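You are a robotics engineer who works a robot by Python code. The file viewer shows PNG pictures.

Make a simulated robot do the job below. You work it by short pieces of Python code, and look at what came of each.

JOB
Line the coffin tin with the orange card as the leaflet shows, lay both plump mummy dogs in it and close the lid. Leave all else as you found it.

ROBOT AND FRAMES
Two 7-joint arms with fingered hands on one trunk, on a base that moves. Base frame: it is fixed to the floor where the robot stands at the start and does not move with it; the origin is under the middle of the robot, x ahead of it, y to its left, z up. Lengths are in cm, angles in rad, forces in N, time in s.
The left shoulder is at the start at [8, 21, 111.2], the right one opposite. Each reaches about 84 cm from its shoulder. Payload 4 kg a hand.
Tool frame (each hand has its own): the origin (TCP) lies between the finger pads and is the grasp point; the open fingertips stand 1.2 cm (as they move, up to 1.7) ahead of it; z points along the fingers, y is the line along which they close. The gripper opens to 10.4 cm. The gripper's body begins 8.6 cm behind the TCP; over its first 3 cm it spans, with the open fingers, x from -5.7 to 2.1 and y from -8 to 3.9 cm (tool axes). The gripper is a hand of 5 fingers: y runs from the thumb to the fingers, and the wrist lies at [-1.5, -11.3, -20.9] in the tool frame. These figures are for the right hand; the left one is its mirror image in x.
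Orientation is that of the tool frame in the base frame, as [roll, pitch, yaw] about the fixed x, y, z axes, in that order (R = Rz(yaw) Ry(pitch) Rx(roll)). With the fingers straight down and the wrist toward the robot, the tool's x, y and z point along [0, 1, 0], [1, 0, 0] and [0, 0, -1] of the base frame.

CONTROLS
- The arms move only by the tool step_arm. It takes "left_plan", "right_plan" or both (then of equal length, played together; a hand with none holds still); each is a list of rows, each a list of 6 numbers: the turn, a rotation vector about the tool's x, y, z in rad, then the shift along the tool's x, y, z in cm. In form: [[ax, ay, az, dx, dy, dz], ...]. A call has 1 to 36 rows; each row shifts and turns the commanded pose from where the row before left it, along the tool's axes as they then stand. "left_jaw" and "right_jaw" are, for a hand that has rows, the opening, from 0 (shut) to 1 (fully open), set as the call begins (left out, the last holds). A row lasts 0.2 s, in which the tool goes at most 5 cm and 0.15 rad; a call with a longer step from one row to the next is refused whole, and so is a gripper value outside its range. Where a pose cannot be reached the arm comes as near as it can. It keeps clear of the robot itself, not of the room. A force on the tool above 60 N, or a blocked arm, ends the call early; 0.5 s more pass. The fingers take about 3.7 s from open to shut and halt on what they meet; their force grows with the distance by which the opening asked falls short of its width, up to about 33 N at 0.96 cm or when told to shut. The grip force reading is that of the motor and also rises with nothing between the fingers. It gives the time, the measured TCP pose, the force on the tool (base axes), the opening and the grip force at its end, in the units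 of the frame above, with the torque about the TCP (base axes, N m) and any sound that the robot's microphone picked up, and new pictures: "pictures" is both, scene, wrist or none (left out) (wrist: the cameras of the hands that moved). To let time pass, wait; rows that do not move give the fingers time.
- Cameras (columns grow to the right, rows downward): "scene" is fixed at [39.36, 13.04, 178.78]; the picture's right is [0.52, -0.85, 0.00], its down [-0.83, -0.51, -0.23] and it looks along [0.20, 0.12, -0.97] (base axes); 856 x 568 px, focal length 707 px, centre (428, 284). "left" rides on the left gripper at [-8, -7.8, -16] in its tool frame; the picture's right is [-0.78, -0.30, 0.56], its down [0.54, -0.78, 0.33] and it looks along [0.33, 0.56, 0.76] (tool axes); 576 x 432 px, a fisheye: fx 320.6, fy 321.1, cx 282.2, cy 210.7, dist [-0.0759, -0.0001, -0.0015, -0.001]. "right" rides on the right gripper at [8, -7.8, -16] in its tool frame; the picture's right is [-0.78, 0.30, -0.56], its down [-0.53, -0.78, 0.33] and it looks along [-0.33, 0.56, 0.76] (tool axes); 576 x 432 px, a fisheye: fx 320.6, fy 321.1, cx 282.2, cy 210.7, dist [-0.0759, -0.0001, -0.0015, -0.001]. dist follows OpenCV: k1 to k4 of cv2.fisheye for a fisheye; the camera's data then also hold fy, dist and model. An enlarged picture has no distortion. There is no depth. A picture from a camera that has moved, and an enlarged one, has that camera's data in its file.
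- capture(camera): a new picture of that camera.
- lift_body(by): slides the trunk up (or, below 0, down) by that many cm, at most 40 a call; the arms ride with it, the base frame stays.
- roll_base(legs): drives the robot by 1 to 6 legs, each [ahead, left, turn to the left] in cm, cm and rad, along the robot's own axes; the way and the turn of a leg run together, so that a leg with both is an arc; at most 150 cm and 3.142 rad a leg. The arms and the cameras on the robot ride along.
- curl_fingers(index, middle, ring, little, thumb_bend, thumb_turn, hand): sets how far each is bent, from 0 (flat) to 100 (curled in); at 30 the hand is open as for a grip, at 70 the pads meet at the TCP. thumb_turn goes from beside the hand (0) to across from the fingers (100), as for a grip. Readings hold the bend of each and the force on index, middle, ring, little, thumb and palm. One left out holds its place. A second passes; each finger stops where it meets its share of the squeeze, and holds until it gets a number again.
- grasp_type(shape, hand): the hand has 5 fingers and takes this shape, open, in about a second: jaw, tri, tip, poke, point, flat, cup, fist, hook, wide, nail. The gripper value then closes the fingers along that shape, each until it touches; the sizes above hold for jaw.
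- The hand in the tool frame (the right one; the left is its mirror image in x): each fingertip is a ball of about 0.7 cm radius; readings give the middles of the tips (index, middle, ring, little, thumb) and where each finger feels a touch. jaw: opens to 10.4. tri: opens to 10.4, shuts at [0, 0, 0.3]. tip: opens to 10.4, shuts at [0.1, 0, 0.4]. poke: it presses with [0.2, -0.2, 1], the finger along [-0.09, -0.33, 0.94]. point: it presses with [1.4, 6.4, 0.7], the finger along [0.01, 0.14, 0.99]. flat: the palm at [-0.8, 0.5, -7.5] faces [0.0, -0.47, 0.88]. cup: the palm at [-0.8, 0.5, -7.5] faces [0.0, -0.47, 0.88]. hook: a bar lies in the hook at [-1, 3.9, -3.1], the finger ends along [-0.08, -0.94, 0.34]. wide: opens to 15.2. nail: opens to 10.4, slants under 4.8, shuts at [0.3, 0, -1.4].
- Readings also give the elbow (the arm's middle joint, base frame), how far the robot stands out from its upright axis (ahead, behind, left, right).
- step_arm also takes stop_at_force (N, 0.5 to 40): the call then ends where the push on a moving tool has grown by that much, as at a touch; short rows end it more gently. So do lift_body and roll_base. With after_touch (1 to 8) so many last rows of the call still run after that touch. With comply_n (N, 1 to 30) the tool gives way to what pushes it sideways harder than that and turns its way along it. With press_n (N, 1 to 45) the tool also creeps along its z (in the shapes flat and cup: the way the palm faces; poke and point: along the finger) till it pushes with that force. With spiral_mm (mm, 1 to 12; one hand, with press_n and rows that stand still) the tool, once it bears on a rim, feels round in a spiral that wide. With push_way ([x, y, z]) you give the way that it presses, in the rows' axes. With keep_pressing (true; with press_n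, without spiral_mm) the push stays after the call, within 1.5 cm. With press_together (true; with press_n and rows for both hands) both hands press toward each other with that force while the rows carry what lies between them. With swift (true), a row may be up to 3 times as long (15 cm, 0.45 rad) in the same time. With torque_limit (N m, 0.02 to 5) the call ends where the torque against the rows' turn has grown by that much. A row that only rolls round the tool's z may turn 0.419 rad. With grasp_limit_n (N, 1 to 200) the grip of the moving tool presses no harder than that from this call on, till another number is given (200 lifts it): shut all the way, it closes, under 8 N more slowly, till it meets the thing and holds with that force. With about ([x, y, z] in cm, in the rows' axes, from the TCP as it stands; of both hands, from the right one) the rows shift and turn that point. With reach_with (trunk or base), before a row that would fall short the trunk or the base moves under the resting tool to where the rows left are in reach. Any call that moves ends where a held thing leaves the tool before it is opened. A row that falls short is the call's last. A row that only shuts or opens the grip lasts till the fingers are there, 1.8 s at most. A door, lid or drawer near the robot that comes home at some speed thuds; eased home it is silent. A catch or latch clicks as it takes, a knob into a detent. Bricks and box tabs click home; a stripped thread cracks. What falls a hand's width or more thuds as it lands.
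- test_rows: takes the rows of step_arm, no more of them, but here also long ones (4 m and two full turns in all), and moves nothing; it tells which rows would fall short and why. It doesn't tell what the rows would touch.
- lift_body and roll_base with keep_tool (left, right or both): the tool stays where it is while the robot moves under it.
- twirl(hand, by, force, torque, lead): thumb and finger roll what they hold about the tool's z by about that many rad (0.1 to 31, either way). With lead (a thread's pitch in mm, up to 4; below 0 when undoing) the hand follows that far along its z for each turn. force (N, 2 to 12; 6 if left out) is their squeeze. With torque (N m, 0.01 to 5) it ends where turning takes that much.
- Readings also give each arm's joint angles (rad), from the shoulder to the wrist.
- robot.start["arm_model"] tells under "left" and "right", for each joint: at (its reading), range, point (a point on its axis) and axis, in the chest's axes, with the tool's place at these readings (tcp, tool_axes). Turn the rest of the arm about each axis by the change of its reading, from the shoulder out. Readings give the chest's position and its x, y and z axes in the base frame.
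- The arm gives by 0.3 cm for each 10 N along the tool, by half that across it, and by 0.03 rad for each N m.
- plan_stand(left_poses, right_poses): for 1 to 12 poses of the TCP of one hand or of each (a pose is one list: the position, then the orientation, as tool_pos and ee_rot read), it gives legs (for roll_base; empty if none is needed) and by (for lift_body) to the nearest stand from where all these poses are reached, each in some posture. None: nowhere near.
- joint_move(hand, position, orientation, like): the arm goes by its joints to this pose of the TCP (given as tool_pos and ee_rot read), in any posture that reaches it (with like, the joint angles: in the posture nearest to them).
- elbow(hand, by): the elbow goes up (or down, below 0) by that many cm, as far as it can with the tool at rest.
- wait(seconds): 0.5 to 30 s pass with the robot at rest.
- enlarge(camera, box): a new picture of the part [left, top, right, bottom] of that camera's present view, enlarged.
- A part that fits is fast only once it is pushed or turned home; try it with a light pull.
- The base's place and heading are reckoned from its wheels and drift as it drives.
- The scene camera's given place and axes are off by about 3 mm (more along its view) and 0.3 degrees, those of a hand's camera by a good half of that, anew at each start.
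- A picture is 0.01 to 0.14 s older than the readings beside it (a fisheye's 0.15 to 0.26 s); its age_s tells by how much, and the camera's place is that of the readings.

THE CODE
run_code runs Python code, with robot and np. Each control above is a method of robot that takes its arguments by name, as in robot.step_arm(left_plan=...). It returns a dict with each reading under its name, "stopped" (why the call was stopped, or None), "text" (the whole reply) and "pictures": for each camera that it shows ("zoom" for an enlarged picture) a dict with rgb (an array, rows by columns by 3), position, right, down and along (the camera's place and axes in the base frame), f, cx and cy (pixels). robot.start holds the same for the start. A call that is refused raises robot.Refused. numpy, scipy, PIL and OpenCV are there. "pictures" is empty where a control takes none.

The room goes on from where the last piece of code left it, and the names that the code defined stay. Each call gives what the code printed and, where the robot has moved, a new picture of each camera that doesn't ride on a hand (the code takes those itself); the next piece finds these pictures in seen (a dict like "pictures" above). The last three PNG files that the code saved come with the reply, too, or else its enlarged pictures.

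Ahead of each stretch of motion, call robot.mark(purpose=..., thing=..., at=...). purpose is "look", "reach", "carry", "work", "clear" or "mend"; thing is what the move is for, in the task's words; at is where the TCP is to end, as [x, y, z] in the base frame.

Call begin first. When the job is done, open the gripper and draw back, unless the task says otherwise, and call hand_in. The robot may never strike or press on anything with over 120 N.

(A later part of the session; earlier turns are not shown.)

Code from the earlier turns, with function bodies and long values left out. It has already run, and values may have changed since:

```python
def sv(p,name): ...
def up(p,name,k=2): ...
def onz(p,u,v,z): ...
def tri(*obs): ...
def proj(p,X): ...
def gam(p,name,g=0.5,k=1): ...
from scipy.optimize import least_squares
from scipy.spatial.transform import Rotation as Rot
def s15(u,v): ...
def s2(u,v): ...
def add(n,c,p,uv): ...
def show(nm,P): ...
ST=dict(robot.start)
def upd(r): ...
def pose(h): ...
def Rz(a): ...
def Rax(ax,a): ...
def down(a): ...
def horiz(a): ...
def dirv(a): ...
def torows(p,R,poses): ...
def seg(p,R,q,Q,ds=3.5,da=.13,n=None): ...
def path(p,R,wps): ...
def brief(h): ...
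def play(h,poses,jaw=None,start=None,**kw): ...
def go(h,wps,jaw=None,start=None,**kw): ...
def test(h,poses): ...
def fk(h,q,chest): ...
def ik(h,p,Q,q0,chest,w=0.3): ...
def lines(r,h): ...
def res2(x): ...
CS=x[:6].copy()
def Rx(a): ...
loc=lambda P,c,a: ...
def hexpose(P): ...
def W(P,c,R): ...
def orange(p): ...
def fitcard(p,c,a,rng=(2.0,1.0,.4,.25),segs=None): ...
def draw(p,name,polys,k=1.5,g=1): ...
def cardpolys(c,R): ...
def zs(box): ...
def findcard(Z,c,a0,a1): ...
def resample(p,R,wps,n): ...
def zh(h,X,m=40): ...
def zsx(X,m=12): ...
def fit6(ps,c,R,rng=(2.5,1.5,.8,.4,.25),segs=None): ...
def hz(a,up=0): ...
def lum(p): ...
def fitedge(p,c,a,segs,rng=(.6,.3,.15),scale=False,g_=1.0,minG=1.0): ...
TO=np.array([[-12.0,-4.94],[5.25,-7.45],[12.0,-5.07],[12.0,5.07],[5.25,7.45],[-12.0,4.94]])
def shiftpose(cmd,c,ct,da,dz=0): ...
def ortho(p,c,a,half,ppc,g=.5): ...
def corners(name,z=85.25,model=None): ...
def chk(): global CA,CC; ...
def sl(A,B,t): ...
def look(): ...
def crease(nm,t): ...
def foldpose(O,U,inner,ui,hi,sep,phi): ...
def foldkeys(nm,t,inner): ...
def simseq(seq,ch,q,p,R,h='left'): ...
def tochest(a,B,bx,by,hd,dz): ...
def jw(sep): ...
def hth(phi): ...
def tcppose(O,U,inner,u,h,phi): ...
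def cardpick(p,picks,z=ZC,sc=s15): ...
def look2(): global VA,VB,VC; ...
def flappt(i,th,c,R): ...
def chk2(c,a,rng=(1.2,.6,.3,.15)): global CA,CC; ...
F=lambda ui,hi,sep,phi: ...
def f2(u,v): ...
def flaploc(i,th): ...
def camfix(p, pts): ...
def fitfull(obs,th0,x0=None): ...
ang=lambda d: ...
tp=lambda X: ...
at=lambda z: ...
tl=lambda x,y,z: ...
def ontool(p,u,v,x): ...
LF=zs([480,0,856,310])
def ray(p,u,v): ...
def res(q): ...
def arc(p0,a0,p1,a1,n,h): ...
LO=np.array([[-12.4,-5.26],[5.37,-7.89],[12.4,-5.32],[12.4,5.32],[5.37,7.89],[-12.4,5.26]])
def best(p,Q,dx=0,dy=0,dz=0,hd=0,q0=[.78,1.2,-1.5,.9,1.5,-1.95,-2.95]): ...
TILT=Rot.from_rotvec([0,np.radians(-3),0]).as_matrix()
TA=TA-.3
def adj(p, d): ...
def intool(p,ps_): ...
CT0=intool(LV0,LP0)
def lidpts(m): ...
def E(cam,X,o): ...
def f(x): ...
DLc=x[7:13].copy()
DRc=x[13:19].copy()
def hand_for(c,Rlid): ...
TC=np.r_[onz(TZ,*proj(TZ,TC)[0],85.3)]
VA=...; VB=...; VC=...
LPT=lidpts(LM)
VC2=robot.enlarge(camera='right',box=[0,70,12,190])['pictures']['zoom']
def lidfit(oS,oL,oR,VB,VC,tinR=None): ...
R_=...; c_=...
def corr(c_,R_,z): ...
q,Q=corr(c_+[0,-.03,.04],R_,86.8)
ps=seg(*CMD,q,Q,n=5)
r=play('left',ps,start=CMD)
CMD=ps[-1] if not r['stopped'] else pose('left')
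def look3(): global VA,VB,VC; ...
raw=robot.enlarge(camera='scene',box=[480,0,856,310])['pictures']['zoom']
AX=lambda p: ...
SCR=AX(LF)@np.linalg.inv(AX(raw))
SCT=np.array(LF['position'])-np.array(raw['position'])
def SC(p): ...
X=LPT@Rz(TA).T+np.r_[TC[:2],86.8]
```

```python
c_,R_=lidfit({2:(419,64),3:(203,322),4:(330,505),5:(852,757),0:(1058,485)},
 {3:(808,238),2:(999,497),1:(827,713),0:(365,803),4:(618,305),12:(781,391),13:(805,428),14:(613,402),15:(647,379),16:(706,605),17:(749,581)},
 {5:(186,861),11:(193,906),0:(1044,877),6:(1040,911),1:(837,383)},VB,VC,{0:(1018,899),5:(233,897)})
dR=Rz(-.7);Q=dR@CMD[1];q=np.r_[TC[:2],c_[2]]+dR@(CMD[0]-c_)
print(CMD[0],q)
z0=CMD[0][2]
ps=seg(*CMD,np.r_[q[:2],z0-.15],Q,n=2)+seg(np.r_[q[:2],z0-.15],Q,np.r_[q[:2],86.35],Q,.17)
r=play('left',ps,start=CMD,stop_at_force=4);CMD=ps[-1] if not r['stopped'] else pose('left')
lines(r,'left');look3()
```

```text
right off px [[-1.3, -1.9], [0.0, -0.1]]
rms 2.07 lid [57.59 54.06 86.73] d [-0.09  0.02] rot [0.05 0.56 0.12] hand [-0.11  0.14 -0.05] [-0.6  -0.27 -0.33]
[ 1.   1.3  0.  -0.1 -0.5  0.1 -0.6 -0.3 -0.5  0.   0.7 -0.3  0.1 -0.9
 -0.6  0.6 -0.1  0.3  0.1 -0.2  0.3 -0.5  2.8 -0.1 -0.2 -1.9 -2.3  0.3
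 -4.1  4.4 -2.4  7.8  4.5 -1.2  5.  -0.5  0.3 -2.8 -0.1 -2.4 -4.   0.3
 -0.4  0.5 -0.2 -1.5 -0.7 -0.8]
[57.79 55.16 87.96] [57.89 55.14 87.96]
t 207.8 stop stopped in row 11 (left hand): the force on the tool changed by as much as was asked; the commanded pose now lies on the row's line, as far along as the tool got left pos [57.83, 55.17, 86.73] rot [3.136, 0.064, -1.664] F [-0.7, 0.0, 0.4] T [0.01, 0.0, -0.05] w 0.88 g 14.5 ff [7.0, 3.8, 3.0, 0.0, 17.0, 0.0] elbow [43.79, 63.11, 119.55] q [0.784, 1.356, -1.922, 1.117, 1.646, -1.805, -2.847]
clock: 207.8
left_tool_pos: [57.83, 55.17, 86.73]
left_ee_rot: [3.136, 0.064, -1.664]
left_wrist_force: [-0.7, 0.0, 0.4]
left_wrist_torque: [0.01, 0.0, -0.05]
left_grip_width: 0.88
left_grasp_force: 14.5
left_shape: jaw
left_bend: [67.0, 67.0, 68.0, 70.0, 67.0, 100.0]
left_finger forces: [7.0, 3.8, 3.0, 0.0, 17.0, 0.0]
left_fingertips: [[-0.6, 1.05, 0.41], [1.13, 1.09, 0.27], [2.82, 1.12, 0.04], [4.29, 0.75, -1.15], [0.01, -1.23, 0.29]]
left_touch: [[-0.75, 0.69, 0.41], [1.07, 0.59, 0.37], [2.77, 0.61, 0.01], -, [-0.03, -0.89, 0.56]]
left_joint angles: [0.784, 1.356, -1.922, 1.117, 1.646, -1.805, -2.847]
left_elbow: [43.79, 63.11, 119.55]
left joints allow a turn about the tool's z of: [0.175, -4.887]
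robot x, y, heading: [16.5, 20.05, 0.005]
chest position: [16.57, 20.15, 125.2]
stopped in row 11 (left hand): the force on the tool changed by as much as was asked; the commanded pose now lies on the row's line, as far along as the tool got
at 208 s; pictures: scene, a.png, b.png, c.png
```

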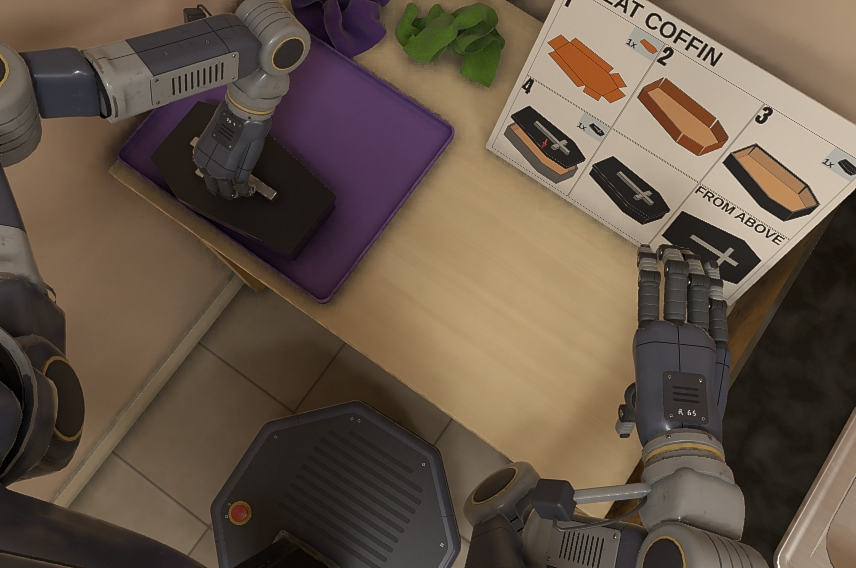

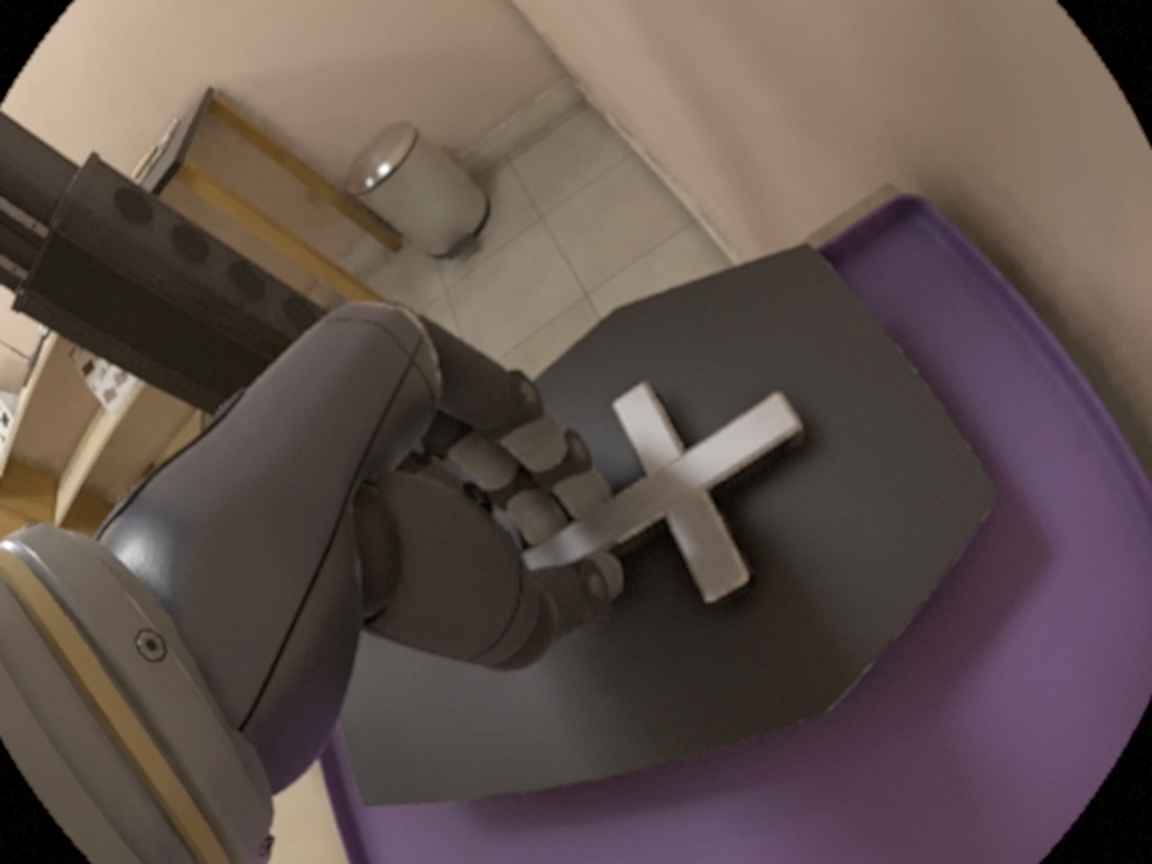

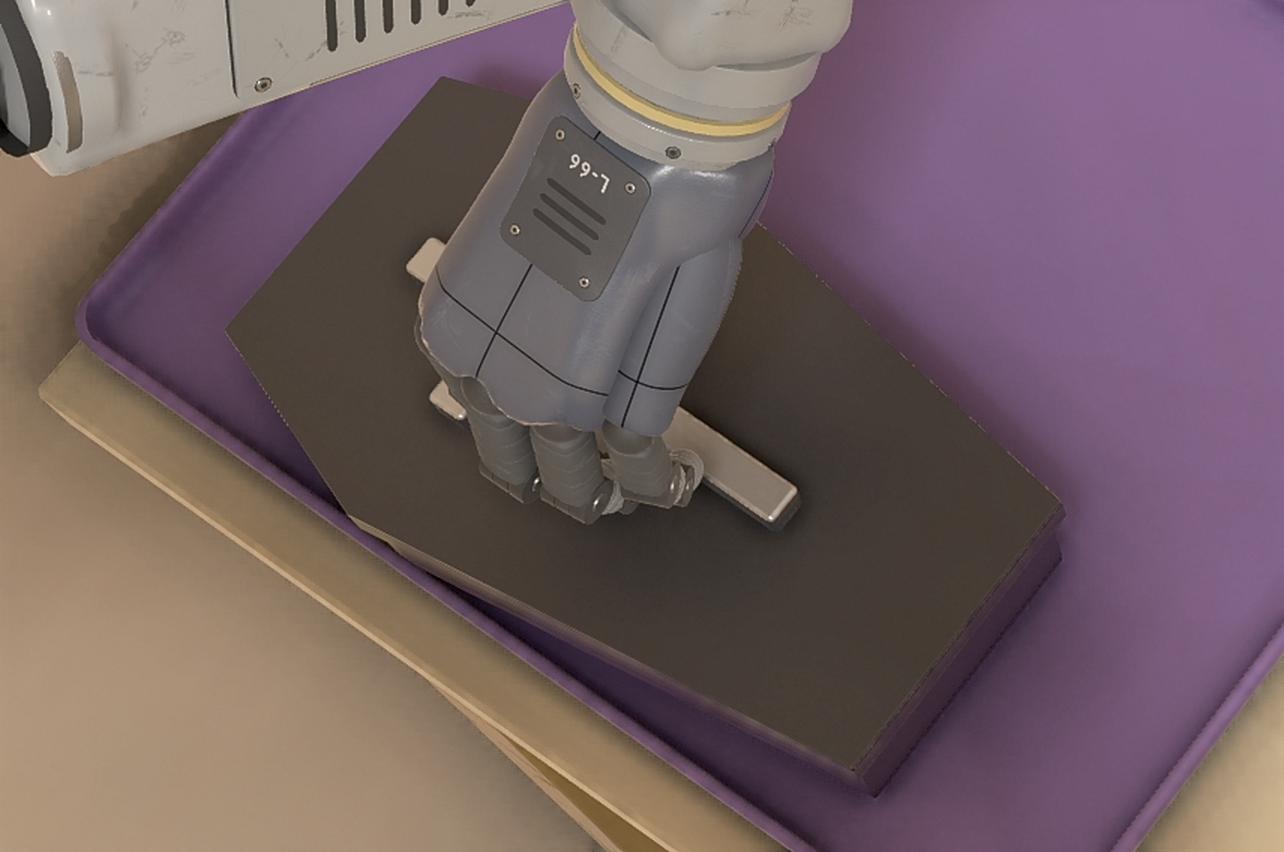

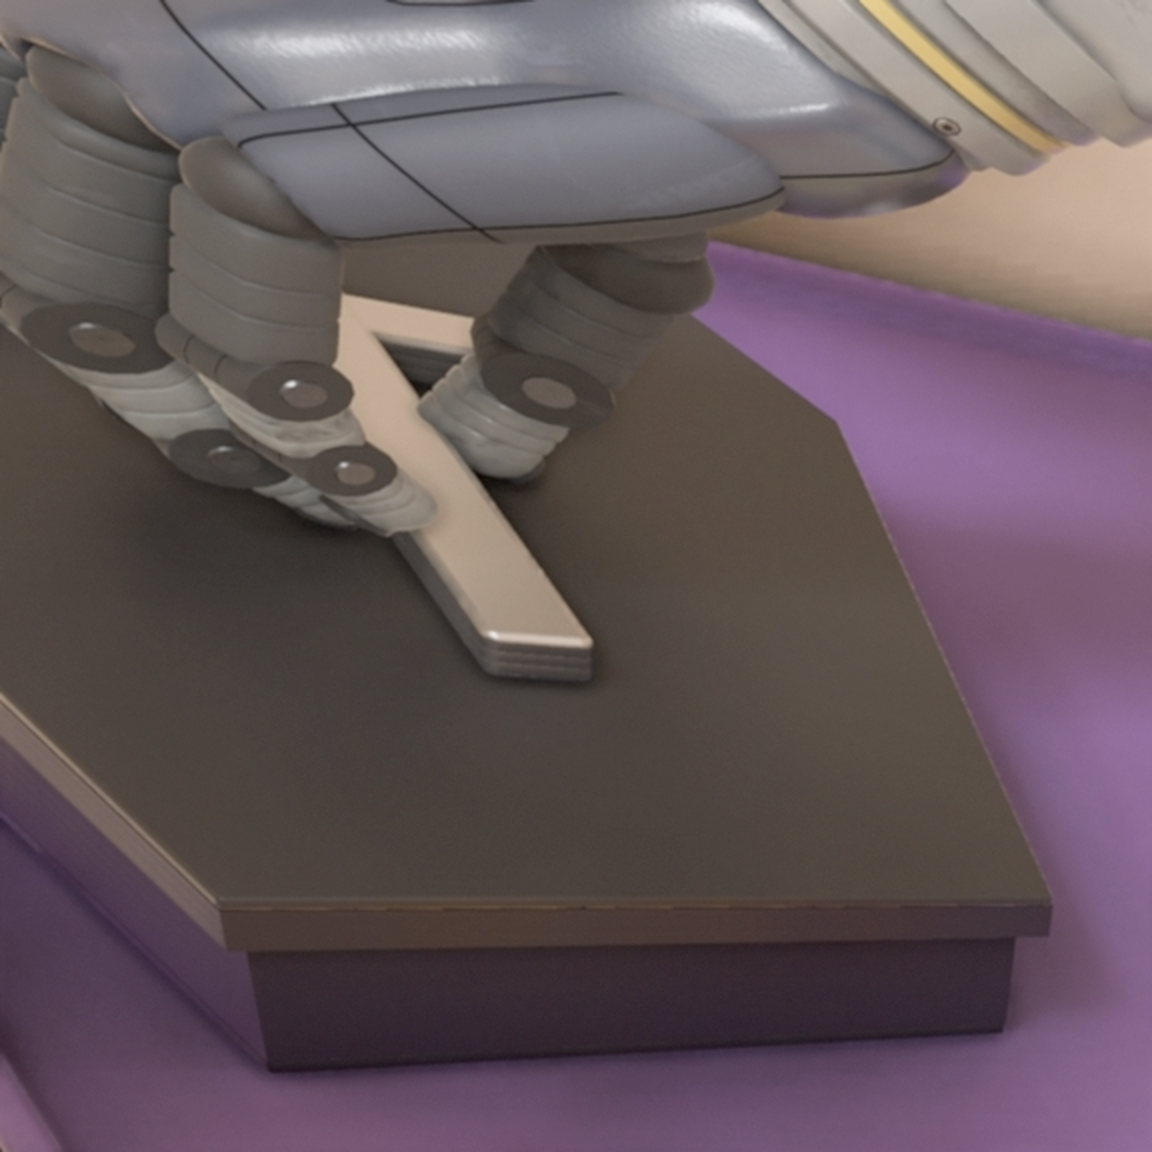

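```python
robot.mark(purpose='work',thing='lid',at=CMD[0].tolist())
VCa=VC;VBa=VB
dn=(CMD[1].T@np.array([0,0,-1.])).tolist()
r=play('left',[CMD]*4,start=CMD,press_n=22,push_way=dn)
lines(r,'left');look3()
```

```text
t 208.8 stop None left pos [57.89, 55.08, 86.76] rot [-3.141, 0.07, -1.667] F [0.6, -0.1, 20.1] T [-0.13, -0.18, -0.09] w 0.9 g 14.2 ff [7.7, 9.2, 2.5, 0.1, 27.8, 0.1] elbow [44.21, 63.13, 119.24] q [0.78, 1.351, -1.92, 1.108, 1.637, -1.803, -2.85]
clock: 208.8
left_tool_pos: [57.89, 55.08, 86.76]
left_ee_rot: [-3.141, 0.07, -1.667]
left_wrist_force: [0.6, -0.1, 20.1]
left_mean force: [-0.22, 0.05, 14.68]
left_wrist_torque: [-0.13, -0.18, -0.09]
left_grip_width: 0.9
left_grasp_force: 14.2
left_shape: jaw
left_bend: [67.0, 67.0, 67.0, 70.0, 67.0, 100.0]
left_finger forces: [7.7, 9.2, 2.5, 0.1, 27.8, 0.1]
left_fingertips: [[-0.58, 1.23, 0.38], [1.11, 1.21, 0.26], [2.82, 1.12, 0.04], [4.29, 0.75, -1.15], [0.01, -1.23, 0.29]]
left_touch: [[-0.67, 0.71, 0.41], [1.24, 0.78, 0.65], [2.73, 0.58, -0.02], -, [-0.06, -1.17, 0.7]]
left_joint angles: [0.78, 1.351, -1.92, 1.108, 1.637, -1.803, -2.85]
left_elbow: [44.21, 63.13, 119.24]
left joints allow a turn about the tool's z of: [0.175, -4.887]
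robot x, y, heading: [16.5, 20.05, 0.005]
chest position: [16.35, 19.91, 125.14]
at 209 s; pictures: scene, a.png, b.png, c.png
```

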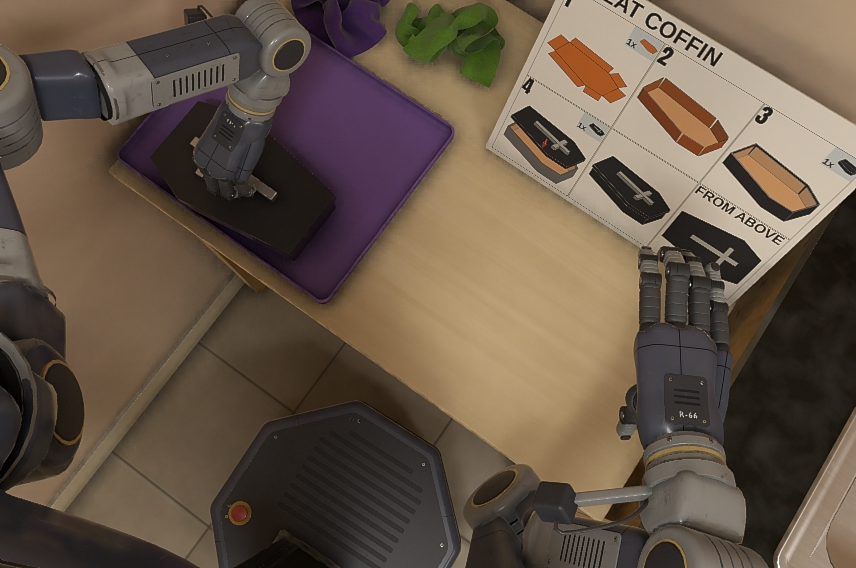

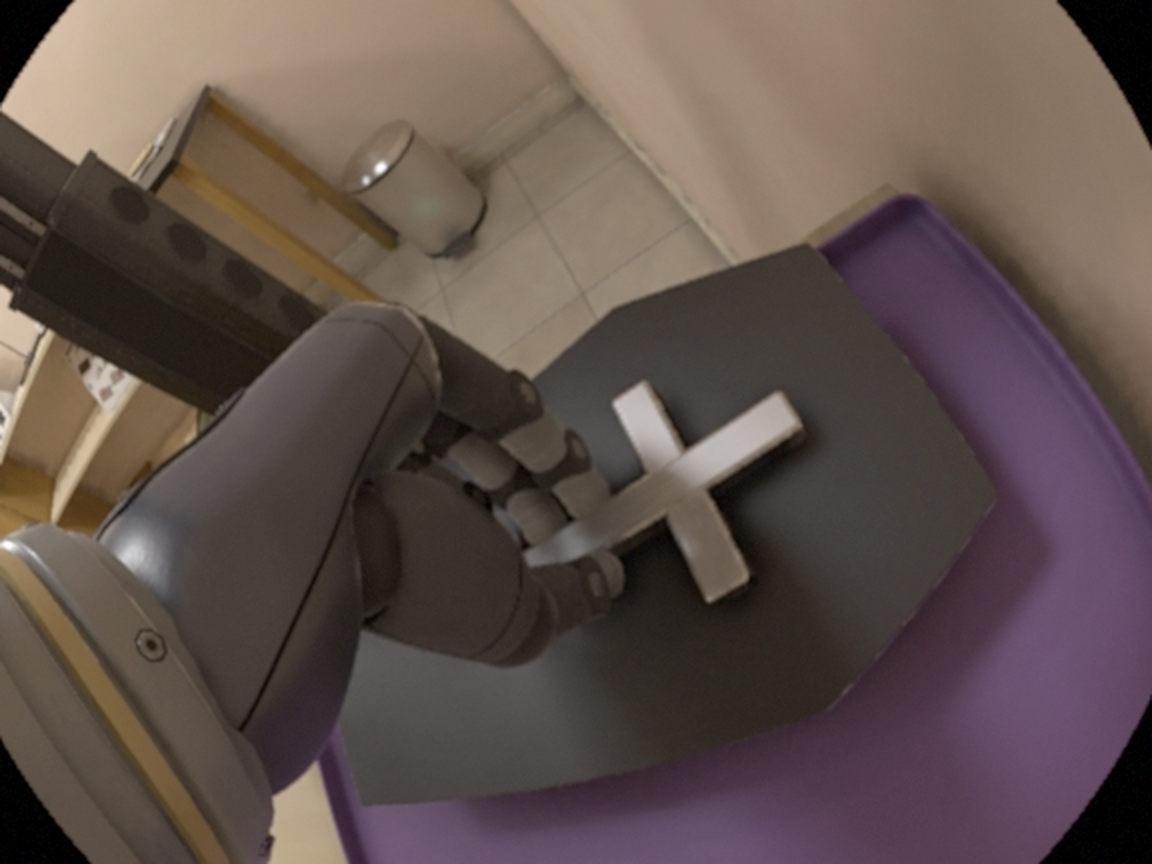

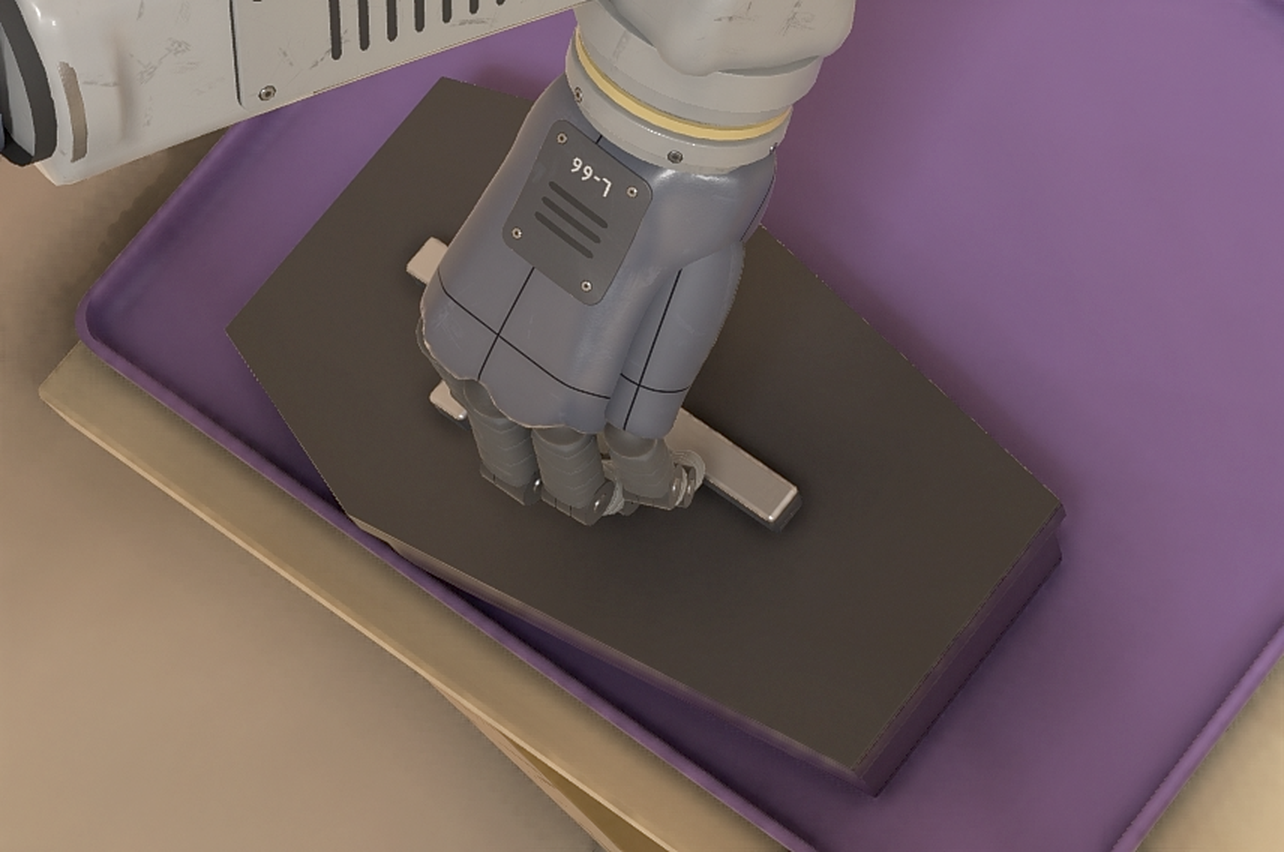

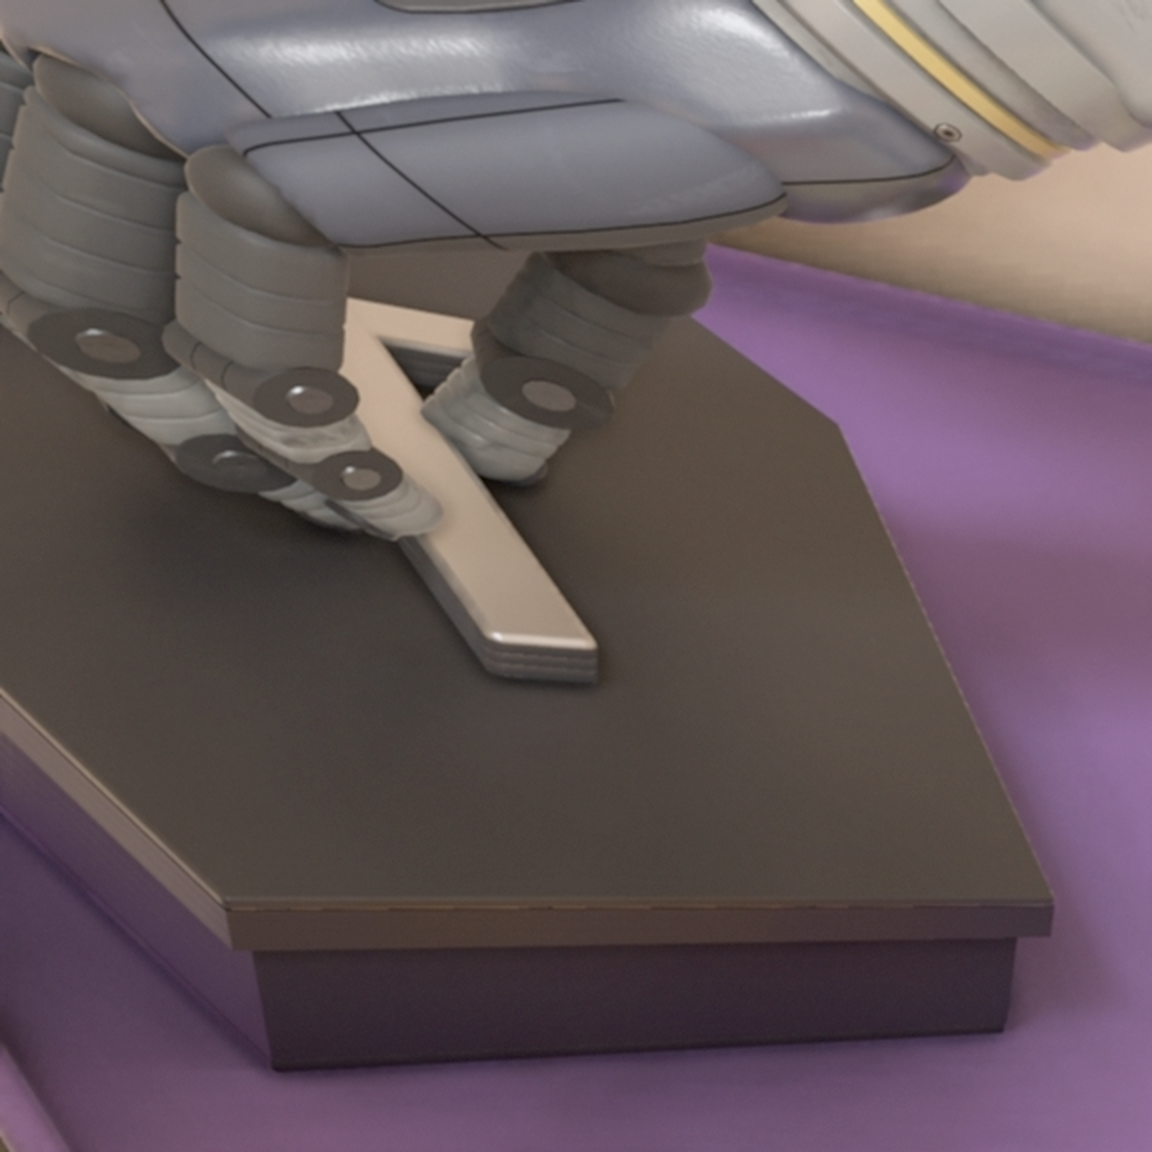

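```python
c_,R_=lidfit({2:(441,76),3:(225,329),4:(347,514),5:(853,770),0:(1062,504)},
 {3:(807,244),2:(997,496),1:(829,711),0:(364,806),4:(614,308),12:(781,390),13:(804,426),14:(612,402),15:(647,379),16:(707,603),17:(749,579)},
 {5:(223,909),11:(231,951),0:(1055,906),6:(1051,936),1:(840,427)},VB,VC,{0:(1020,899),5:(238,897)})
print('tin rim z',TC[2])
print(robot.test_rows(left_plan=[[0,0,0,0,0,0]])['text'])
p_,Q_=pose('left');print((np.array(ST['left_fingertips'])@Q_.T+p_).round(1).tolist())
gam(zsx(W(LO[[0,5]],TC,Rz(TA)),14),'a.png',.5,1.5);gam(zsx(W(LO[[4,5]],TC,Rz(TA)),10),'b.png',.5,1.5)
```

```text
right off px [[-5.2, 0.4], [-6.5, 2.8]]
rms 0.64 lid [57.8  54.08 85.47] d [0.12 0.03] rot [-0.36 -0.08 -0.25] hand [-0.07  0.31 -0.08] [-0.45 -0.24 -0.33]
[ 0.4 -0.2 -0.1 -0.8 -0.8 -0.3 -1.2 -0.3  0.9 -0.2  0.3  0.2  0.3 -0.1
 -0.3  1.1 -0.3  0.8  0.1  0.   0.7 -0.4  0.5  0.3 -0.5  0.1 -1.3 -0.3
  0.9  0.1 -0.3  1.4  0.6 -0.7  1.1  0.4 -0.7 -1.  -0.7  0.4  0.5 -0.2
 -0.2  1.  -0.3 -1.1 -0.6 -0.8]
tin rim z 85.3
every row is in reach
left fingertips at the last pose, as now bent (base frame): [[56.7, 55.8, 85.5], [56.5, 54.1, 85.5], [56.4, 52.4, 85.6], [56.6, 50.8, 86.8], [59.0, 55.0, 85.5]]
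[[56.7, 55.8, 86.4], [56.6, 54.1, 86.4], [56.5, 52.4, 86.5], [56.7, 50.8, 87.6], [59.1, 55.0, 86.5]]
at 209 s; pictures: scene, a.png, b.png
```

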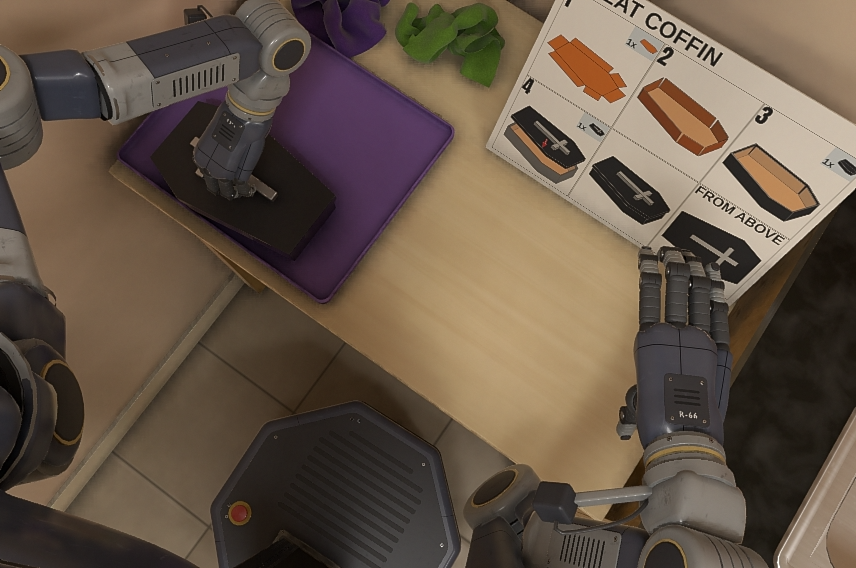

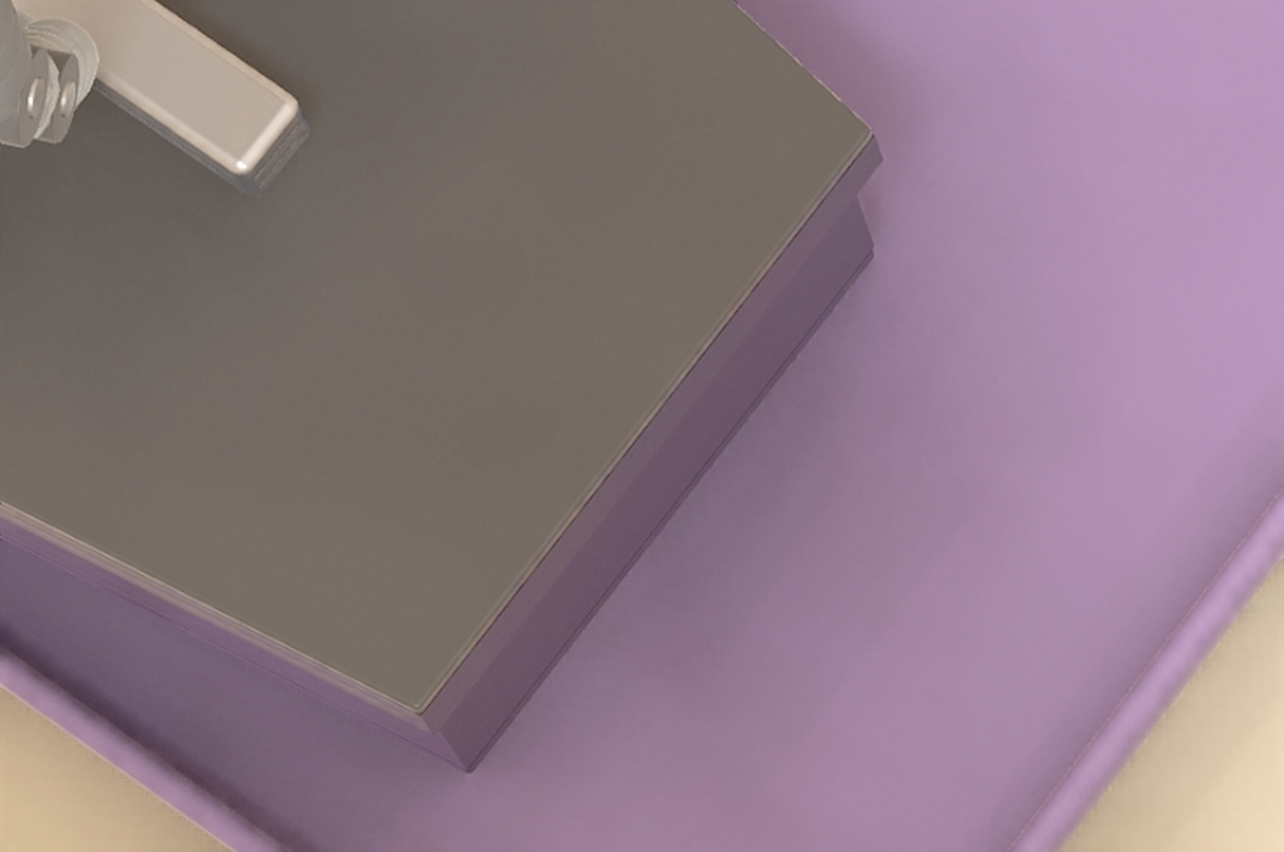

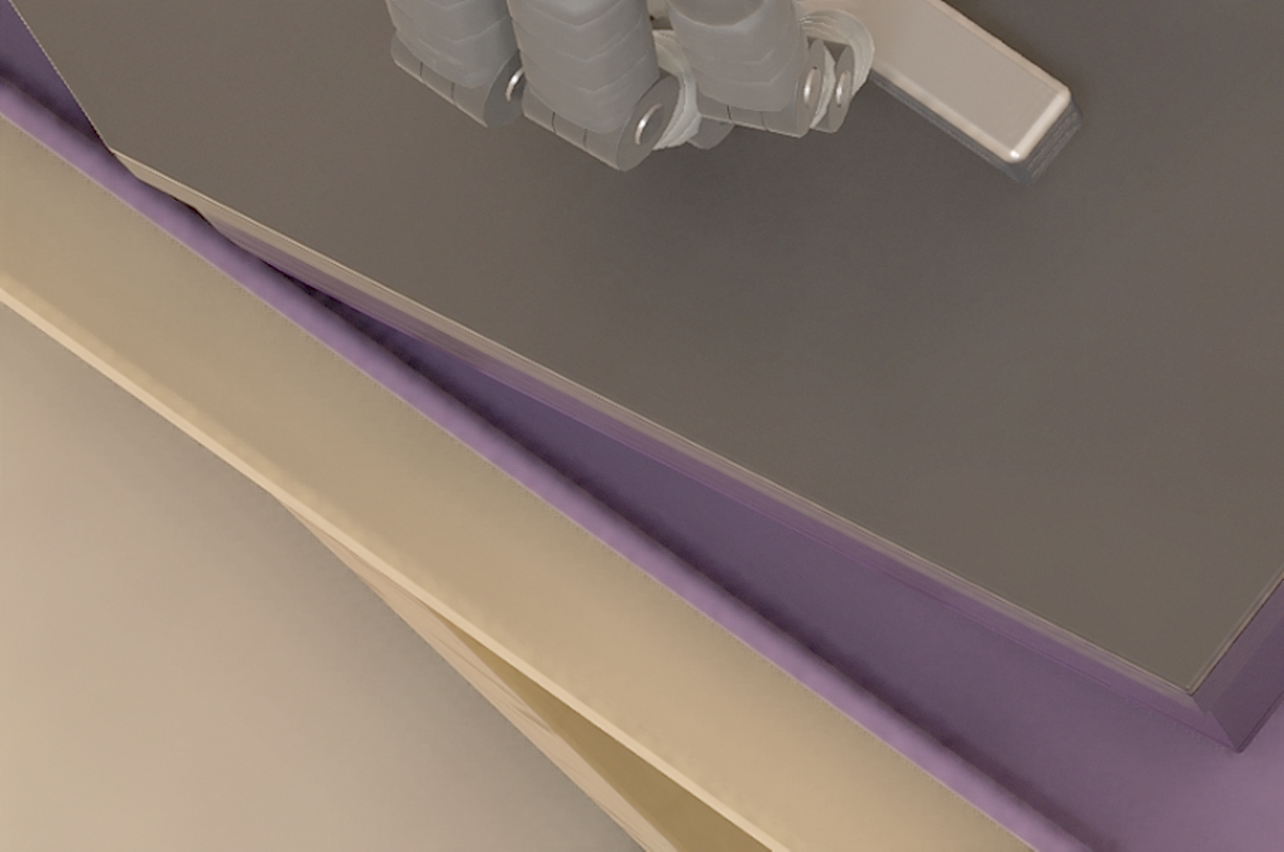

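```python
CMD=(pose('left')[0]-[.05,0,.92],CMD[1])
END=np.array([52,42,101.]);REND=down(-150)@TILT
robot.mark(purpose='clear',thing='lid',at=END.tolist())
ps=seg(*CMD,CMD[0]+[0,0,.85],CMD[1],n=3);ps+=[ps[-1]]*2
r=play('left',ps,jaw=jw(5.0),start=CMD);CMD=ps[-1] if not r['stopped'] else pose('left')
if ST['left_grip_width']>2.5:
    ps=path(*CMD,[(CMD[0]+[0,0,3],CMD[1],1.5),(np.array([56,52,95.]),down(-176)@TILT,3),(END,REND,3.5)])
    t=robot.test_rows(left_plan=torows(*CMD,ps));print(t['text'])
    if 'every row' in t['text']:
        r=play('left',ps,jaw=1,start=CMD);CMD=ps[-1] if not r['stopped'] else pose('left')
look3()
```

```text
t 210.3 stop None left pos [57.94, 55.13, 86.81] rot [3.136, 0.065, -1.665] F [-0.4, -0.4, 4.0] T [-0.06, 0.07, 0.02] w 4.22 g 12.2 ff [0.0, 2.9, 0.0, 0.0, 0.5, 0.0] elbow [43.64, 63.28, 119.36] q [0.784, 1.351, -1.915, 1.112, 1.639, -1.81, -2.847]
every row is in reach
left fingertips at the last pose, as now bent (base frame): [[49.4, 41.3, 100.6], [49.7, 39.5, 100.6], [51.0, 38.4, 100.9], [51.8, 36.9, 102.0], [54.4, 43.5, 100.7]]
t 212.7 stop None left pos [51.9, 42.05, 101.05] rot [3.138, 0.05, -1.053] F [0.9, 0.3, -0.3] T [-0.01, 0.0, 0.03] w 9.74 g 0.1 ff [0.1, 0.0, 0.1, 0.0, 0.0, 0.1] elbow [41.42, 65.26, 127.42] q [0.899, 1.641, -1.756, 1.604, 2.22, -1.669, -1.943]
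at 214 s; pictures: scene, a.png, b.png, c.png
```

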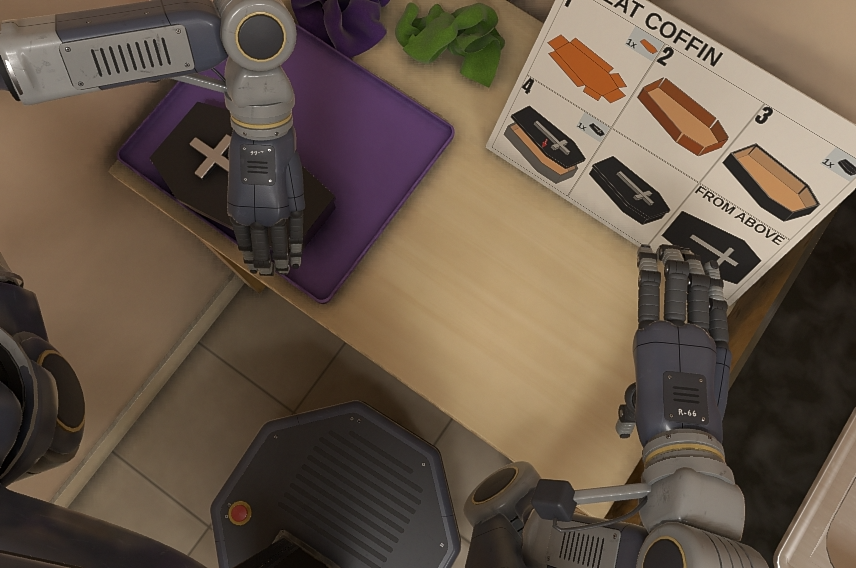

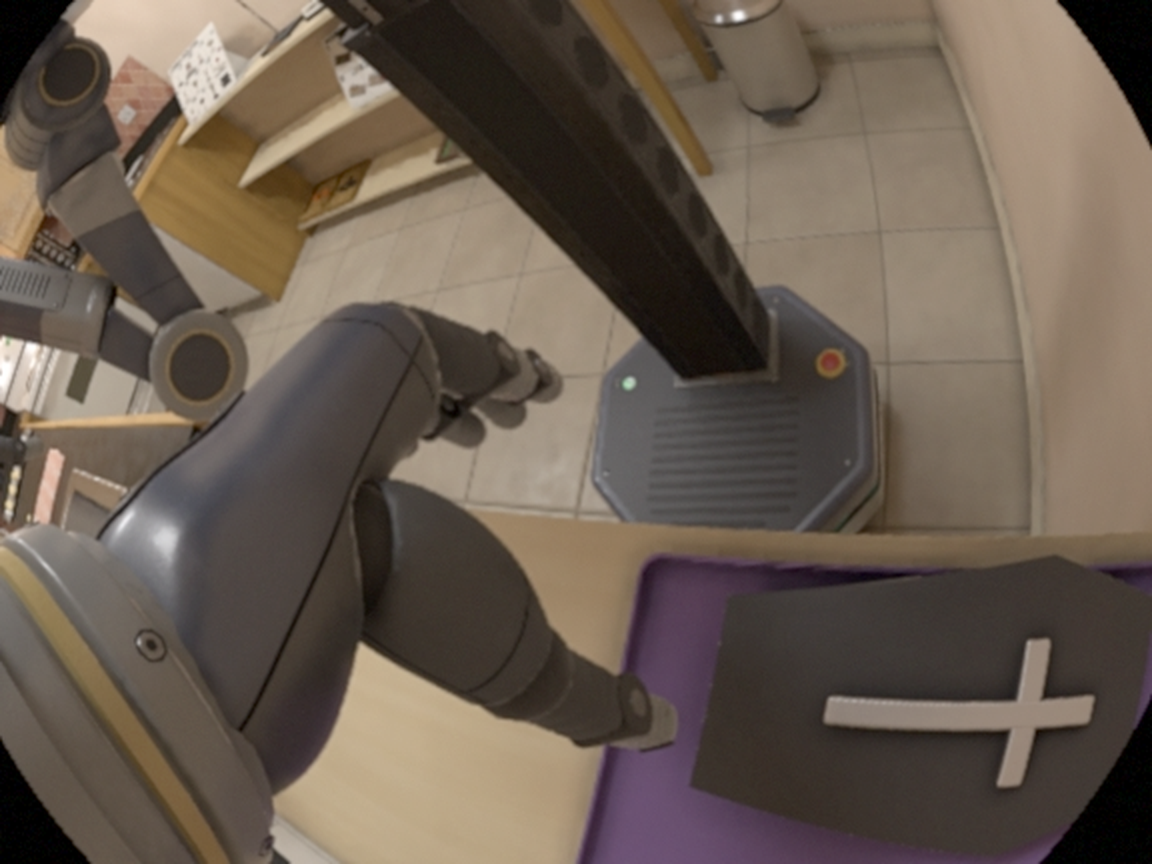

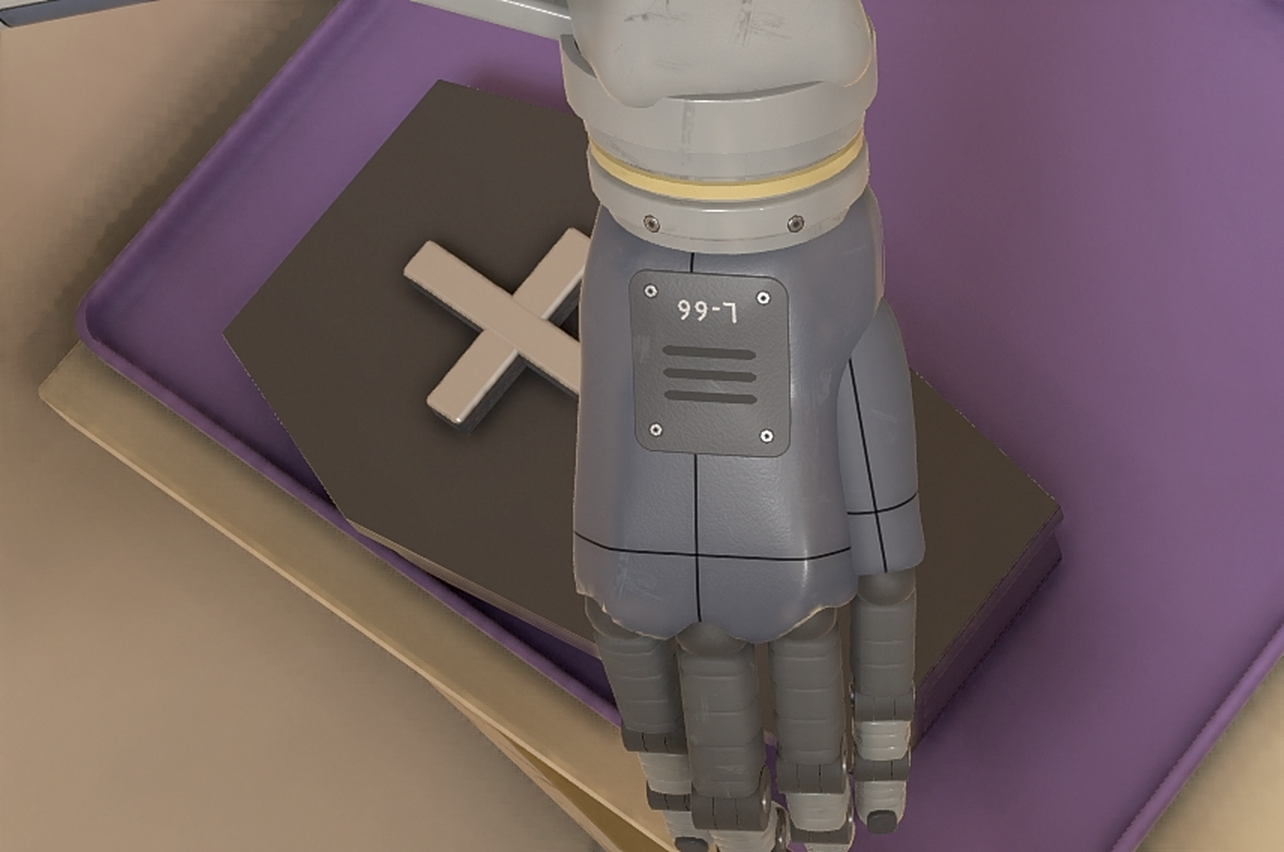

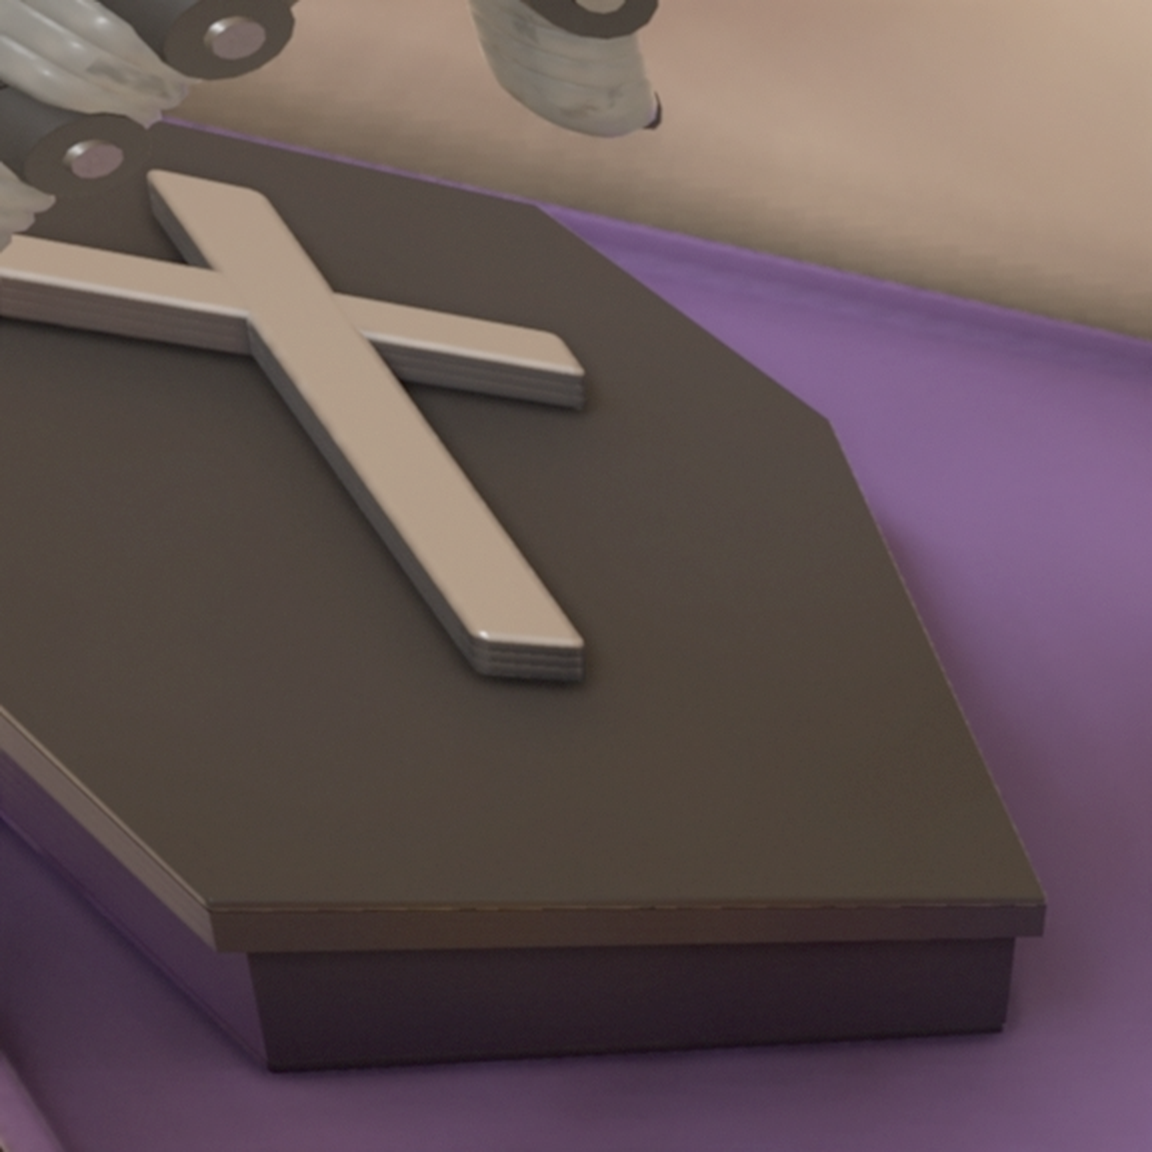

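Request:
hand_in()

```text
Handed in.
```

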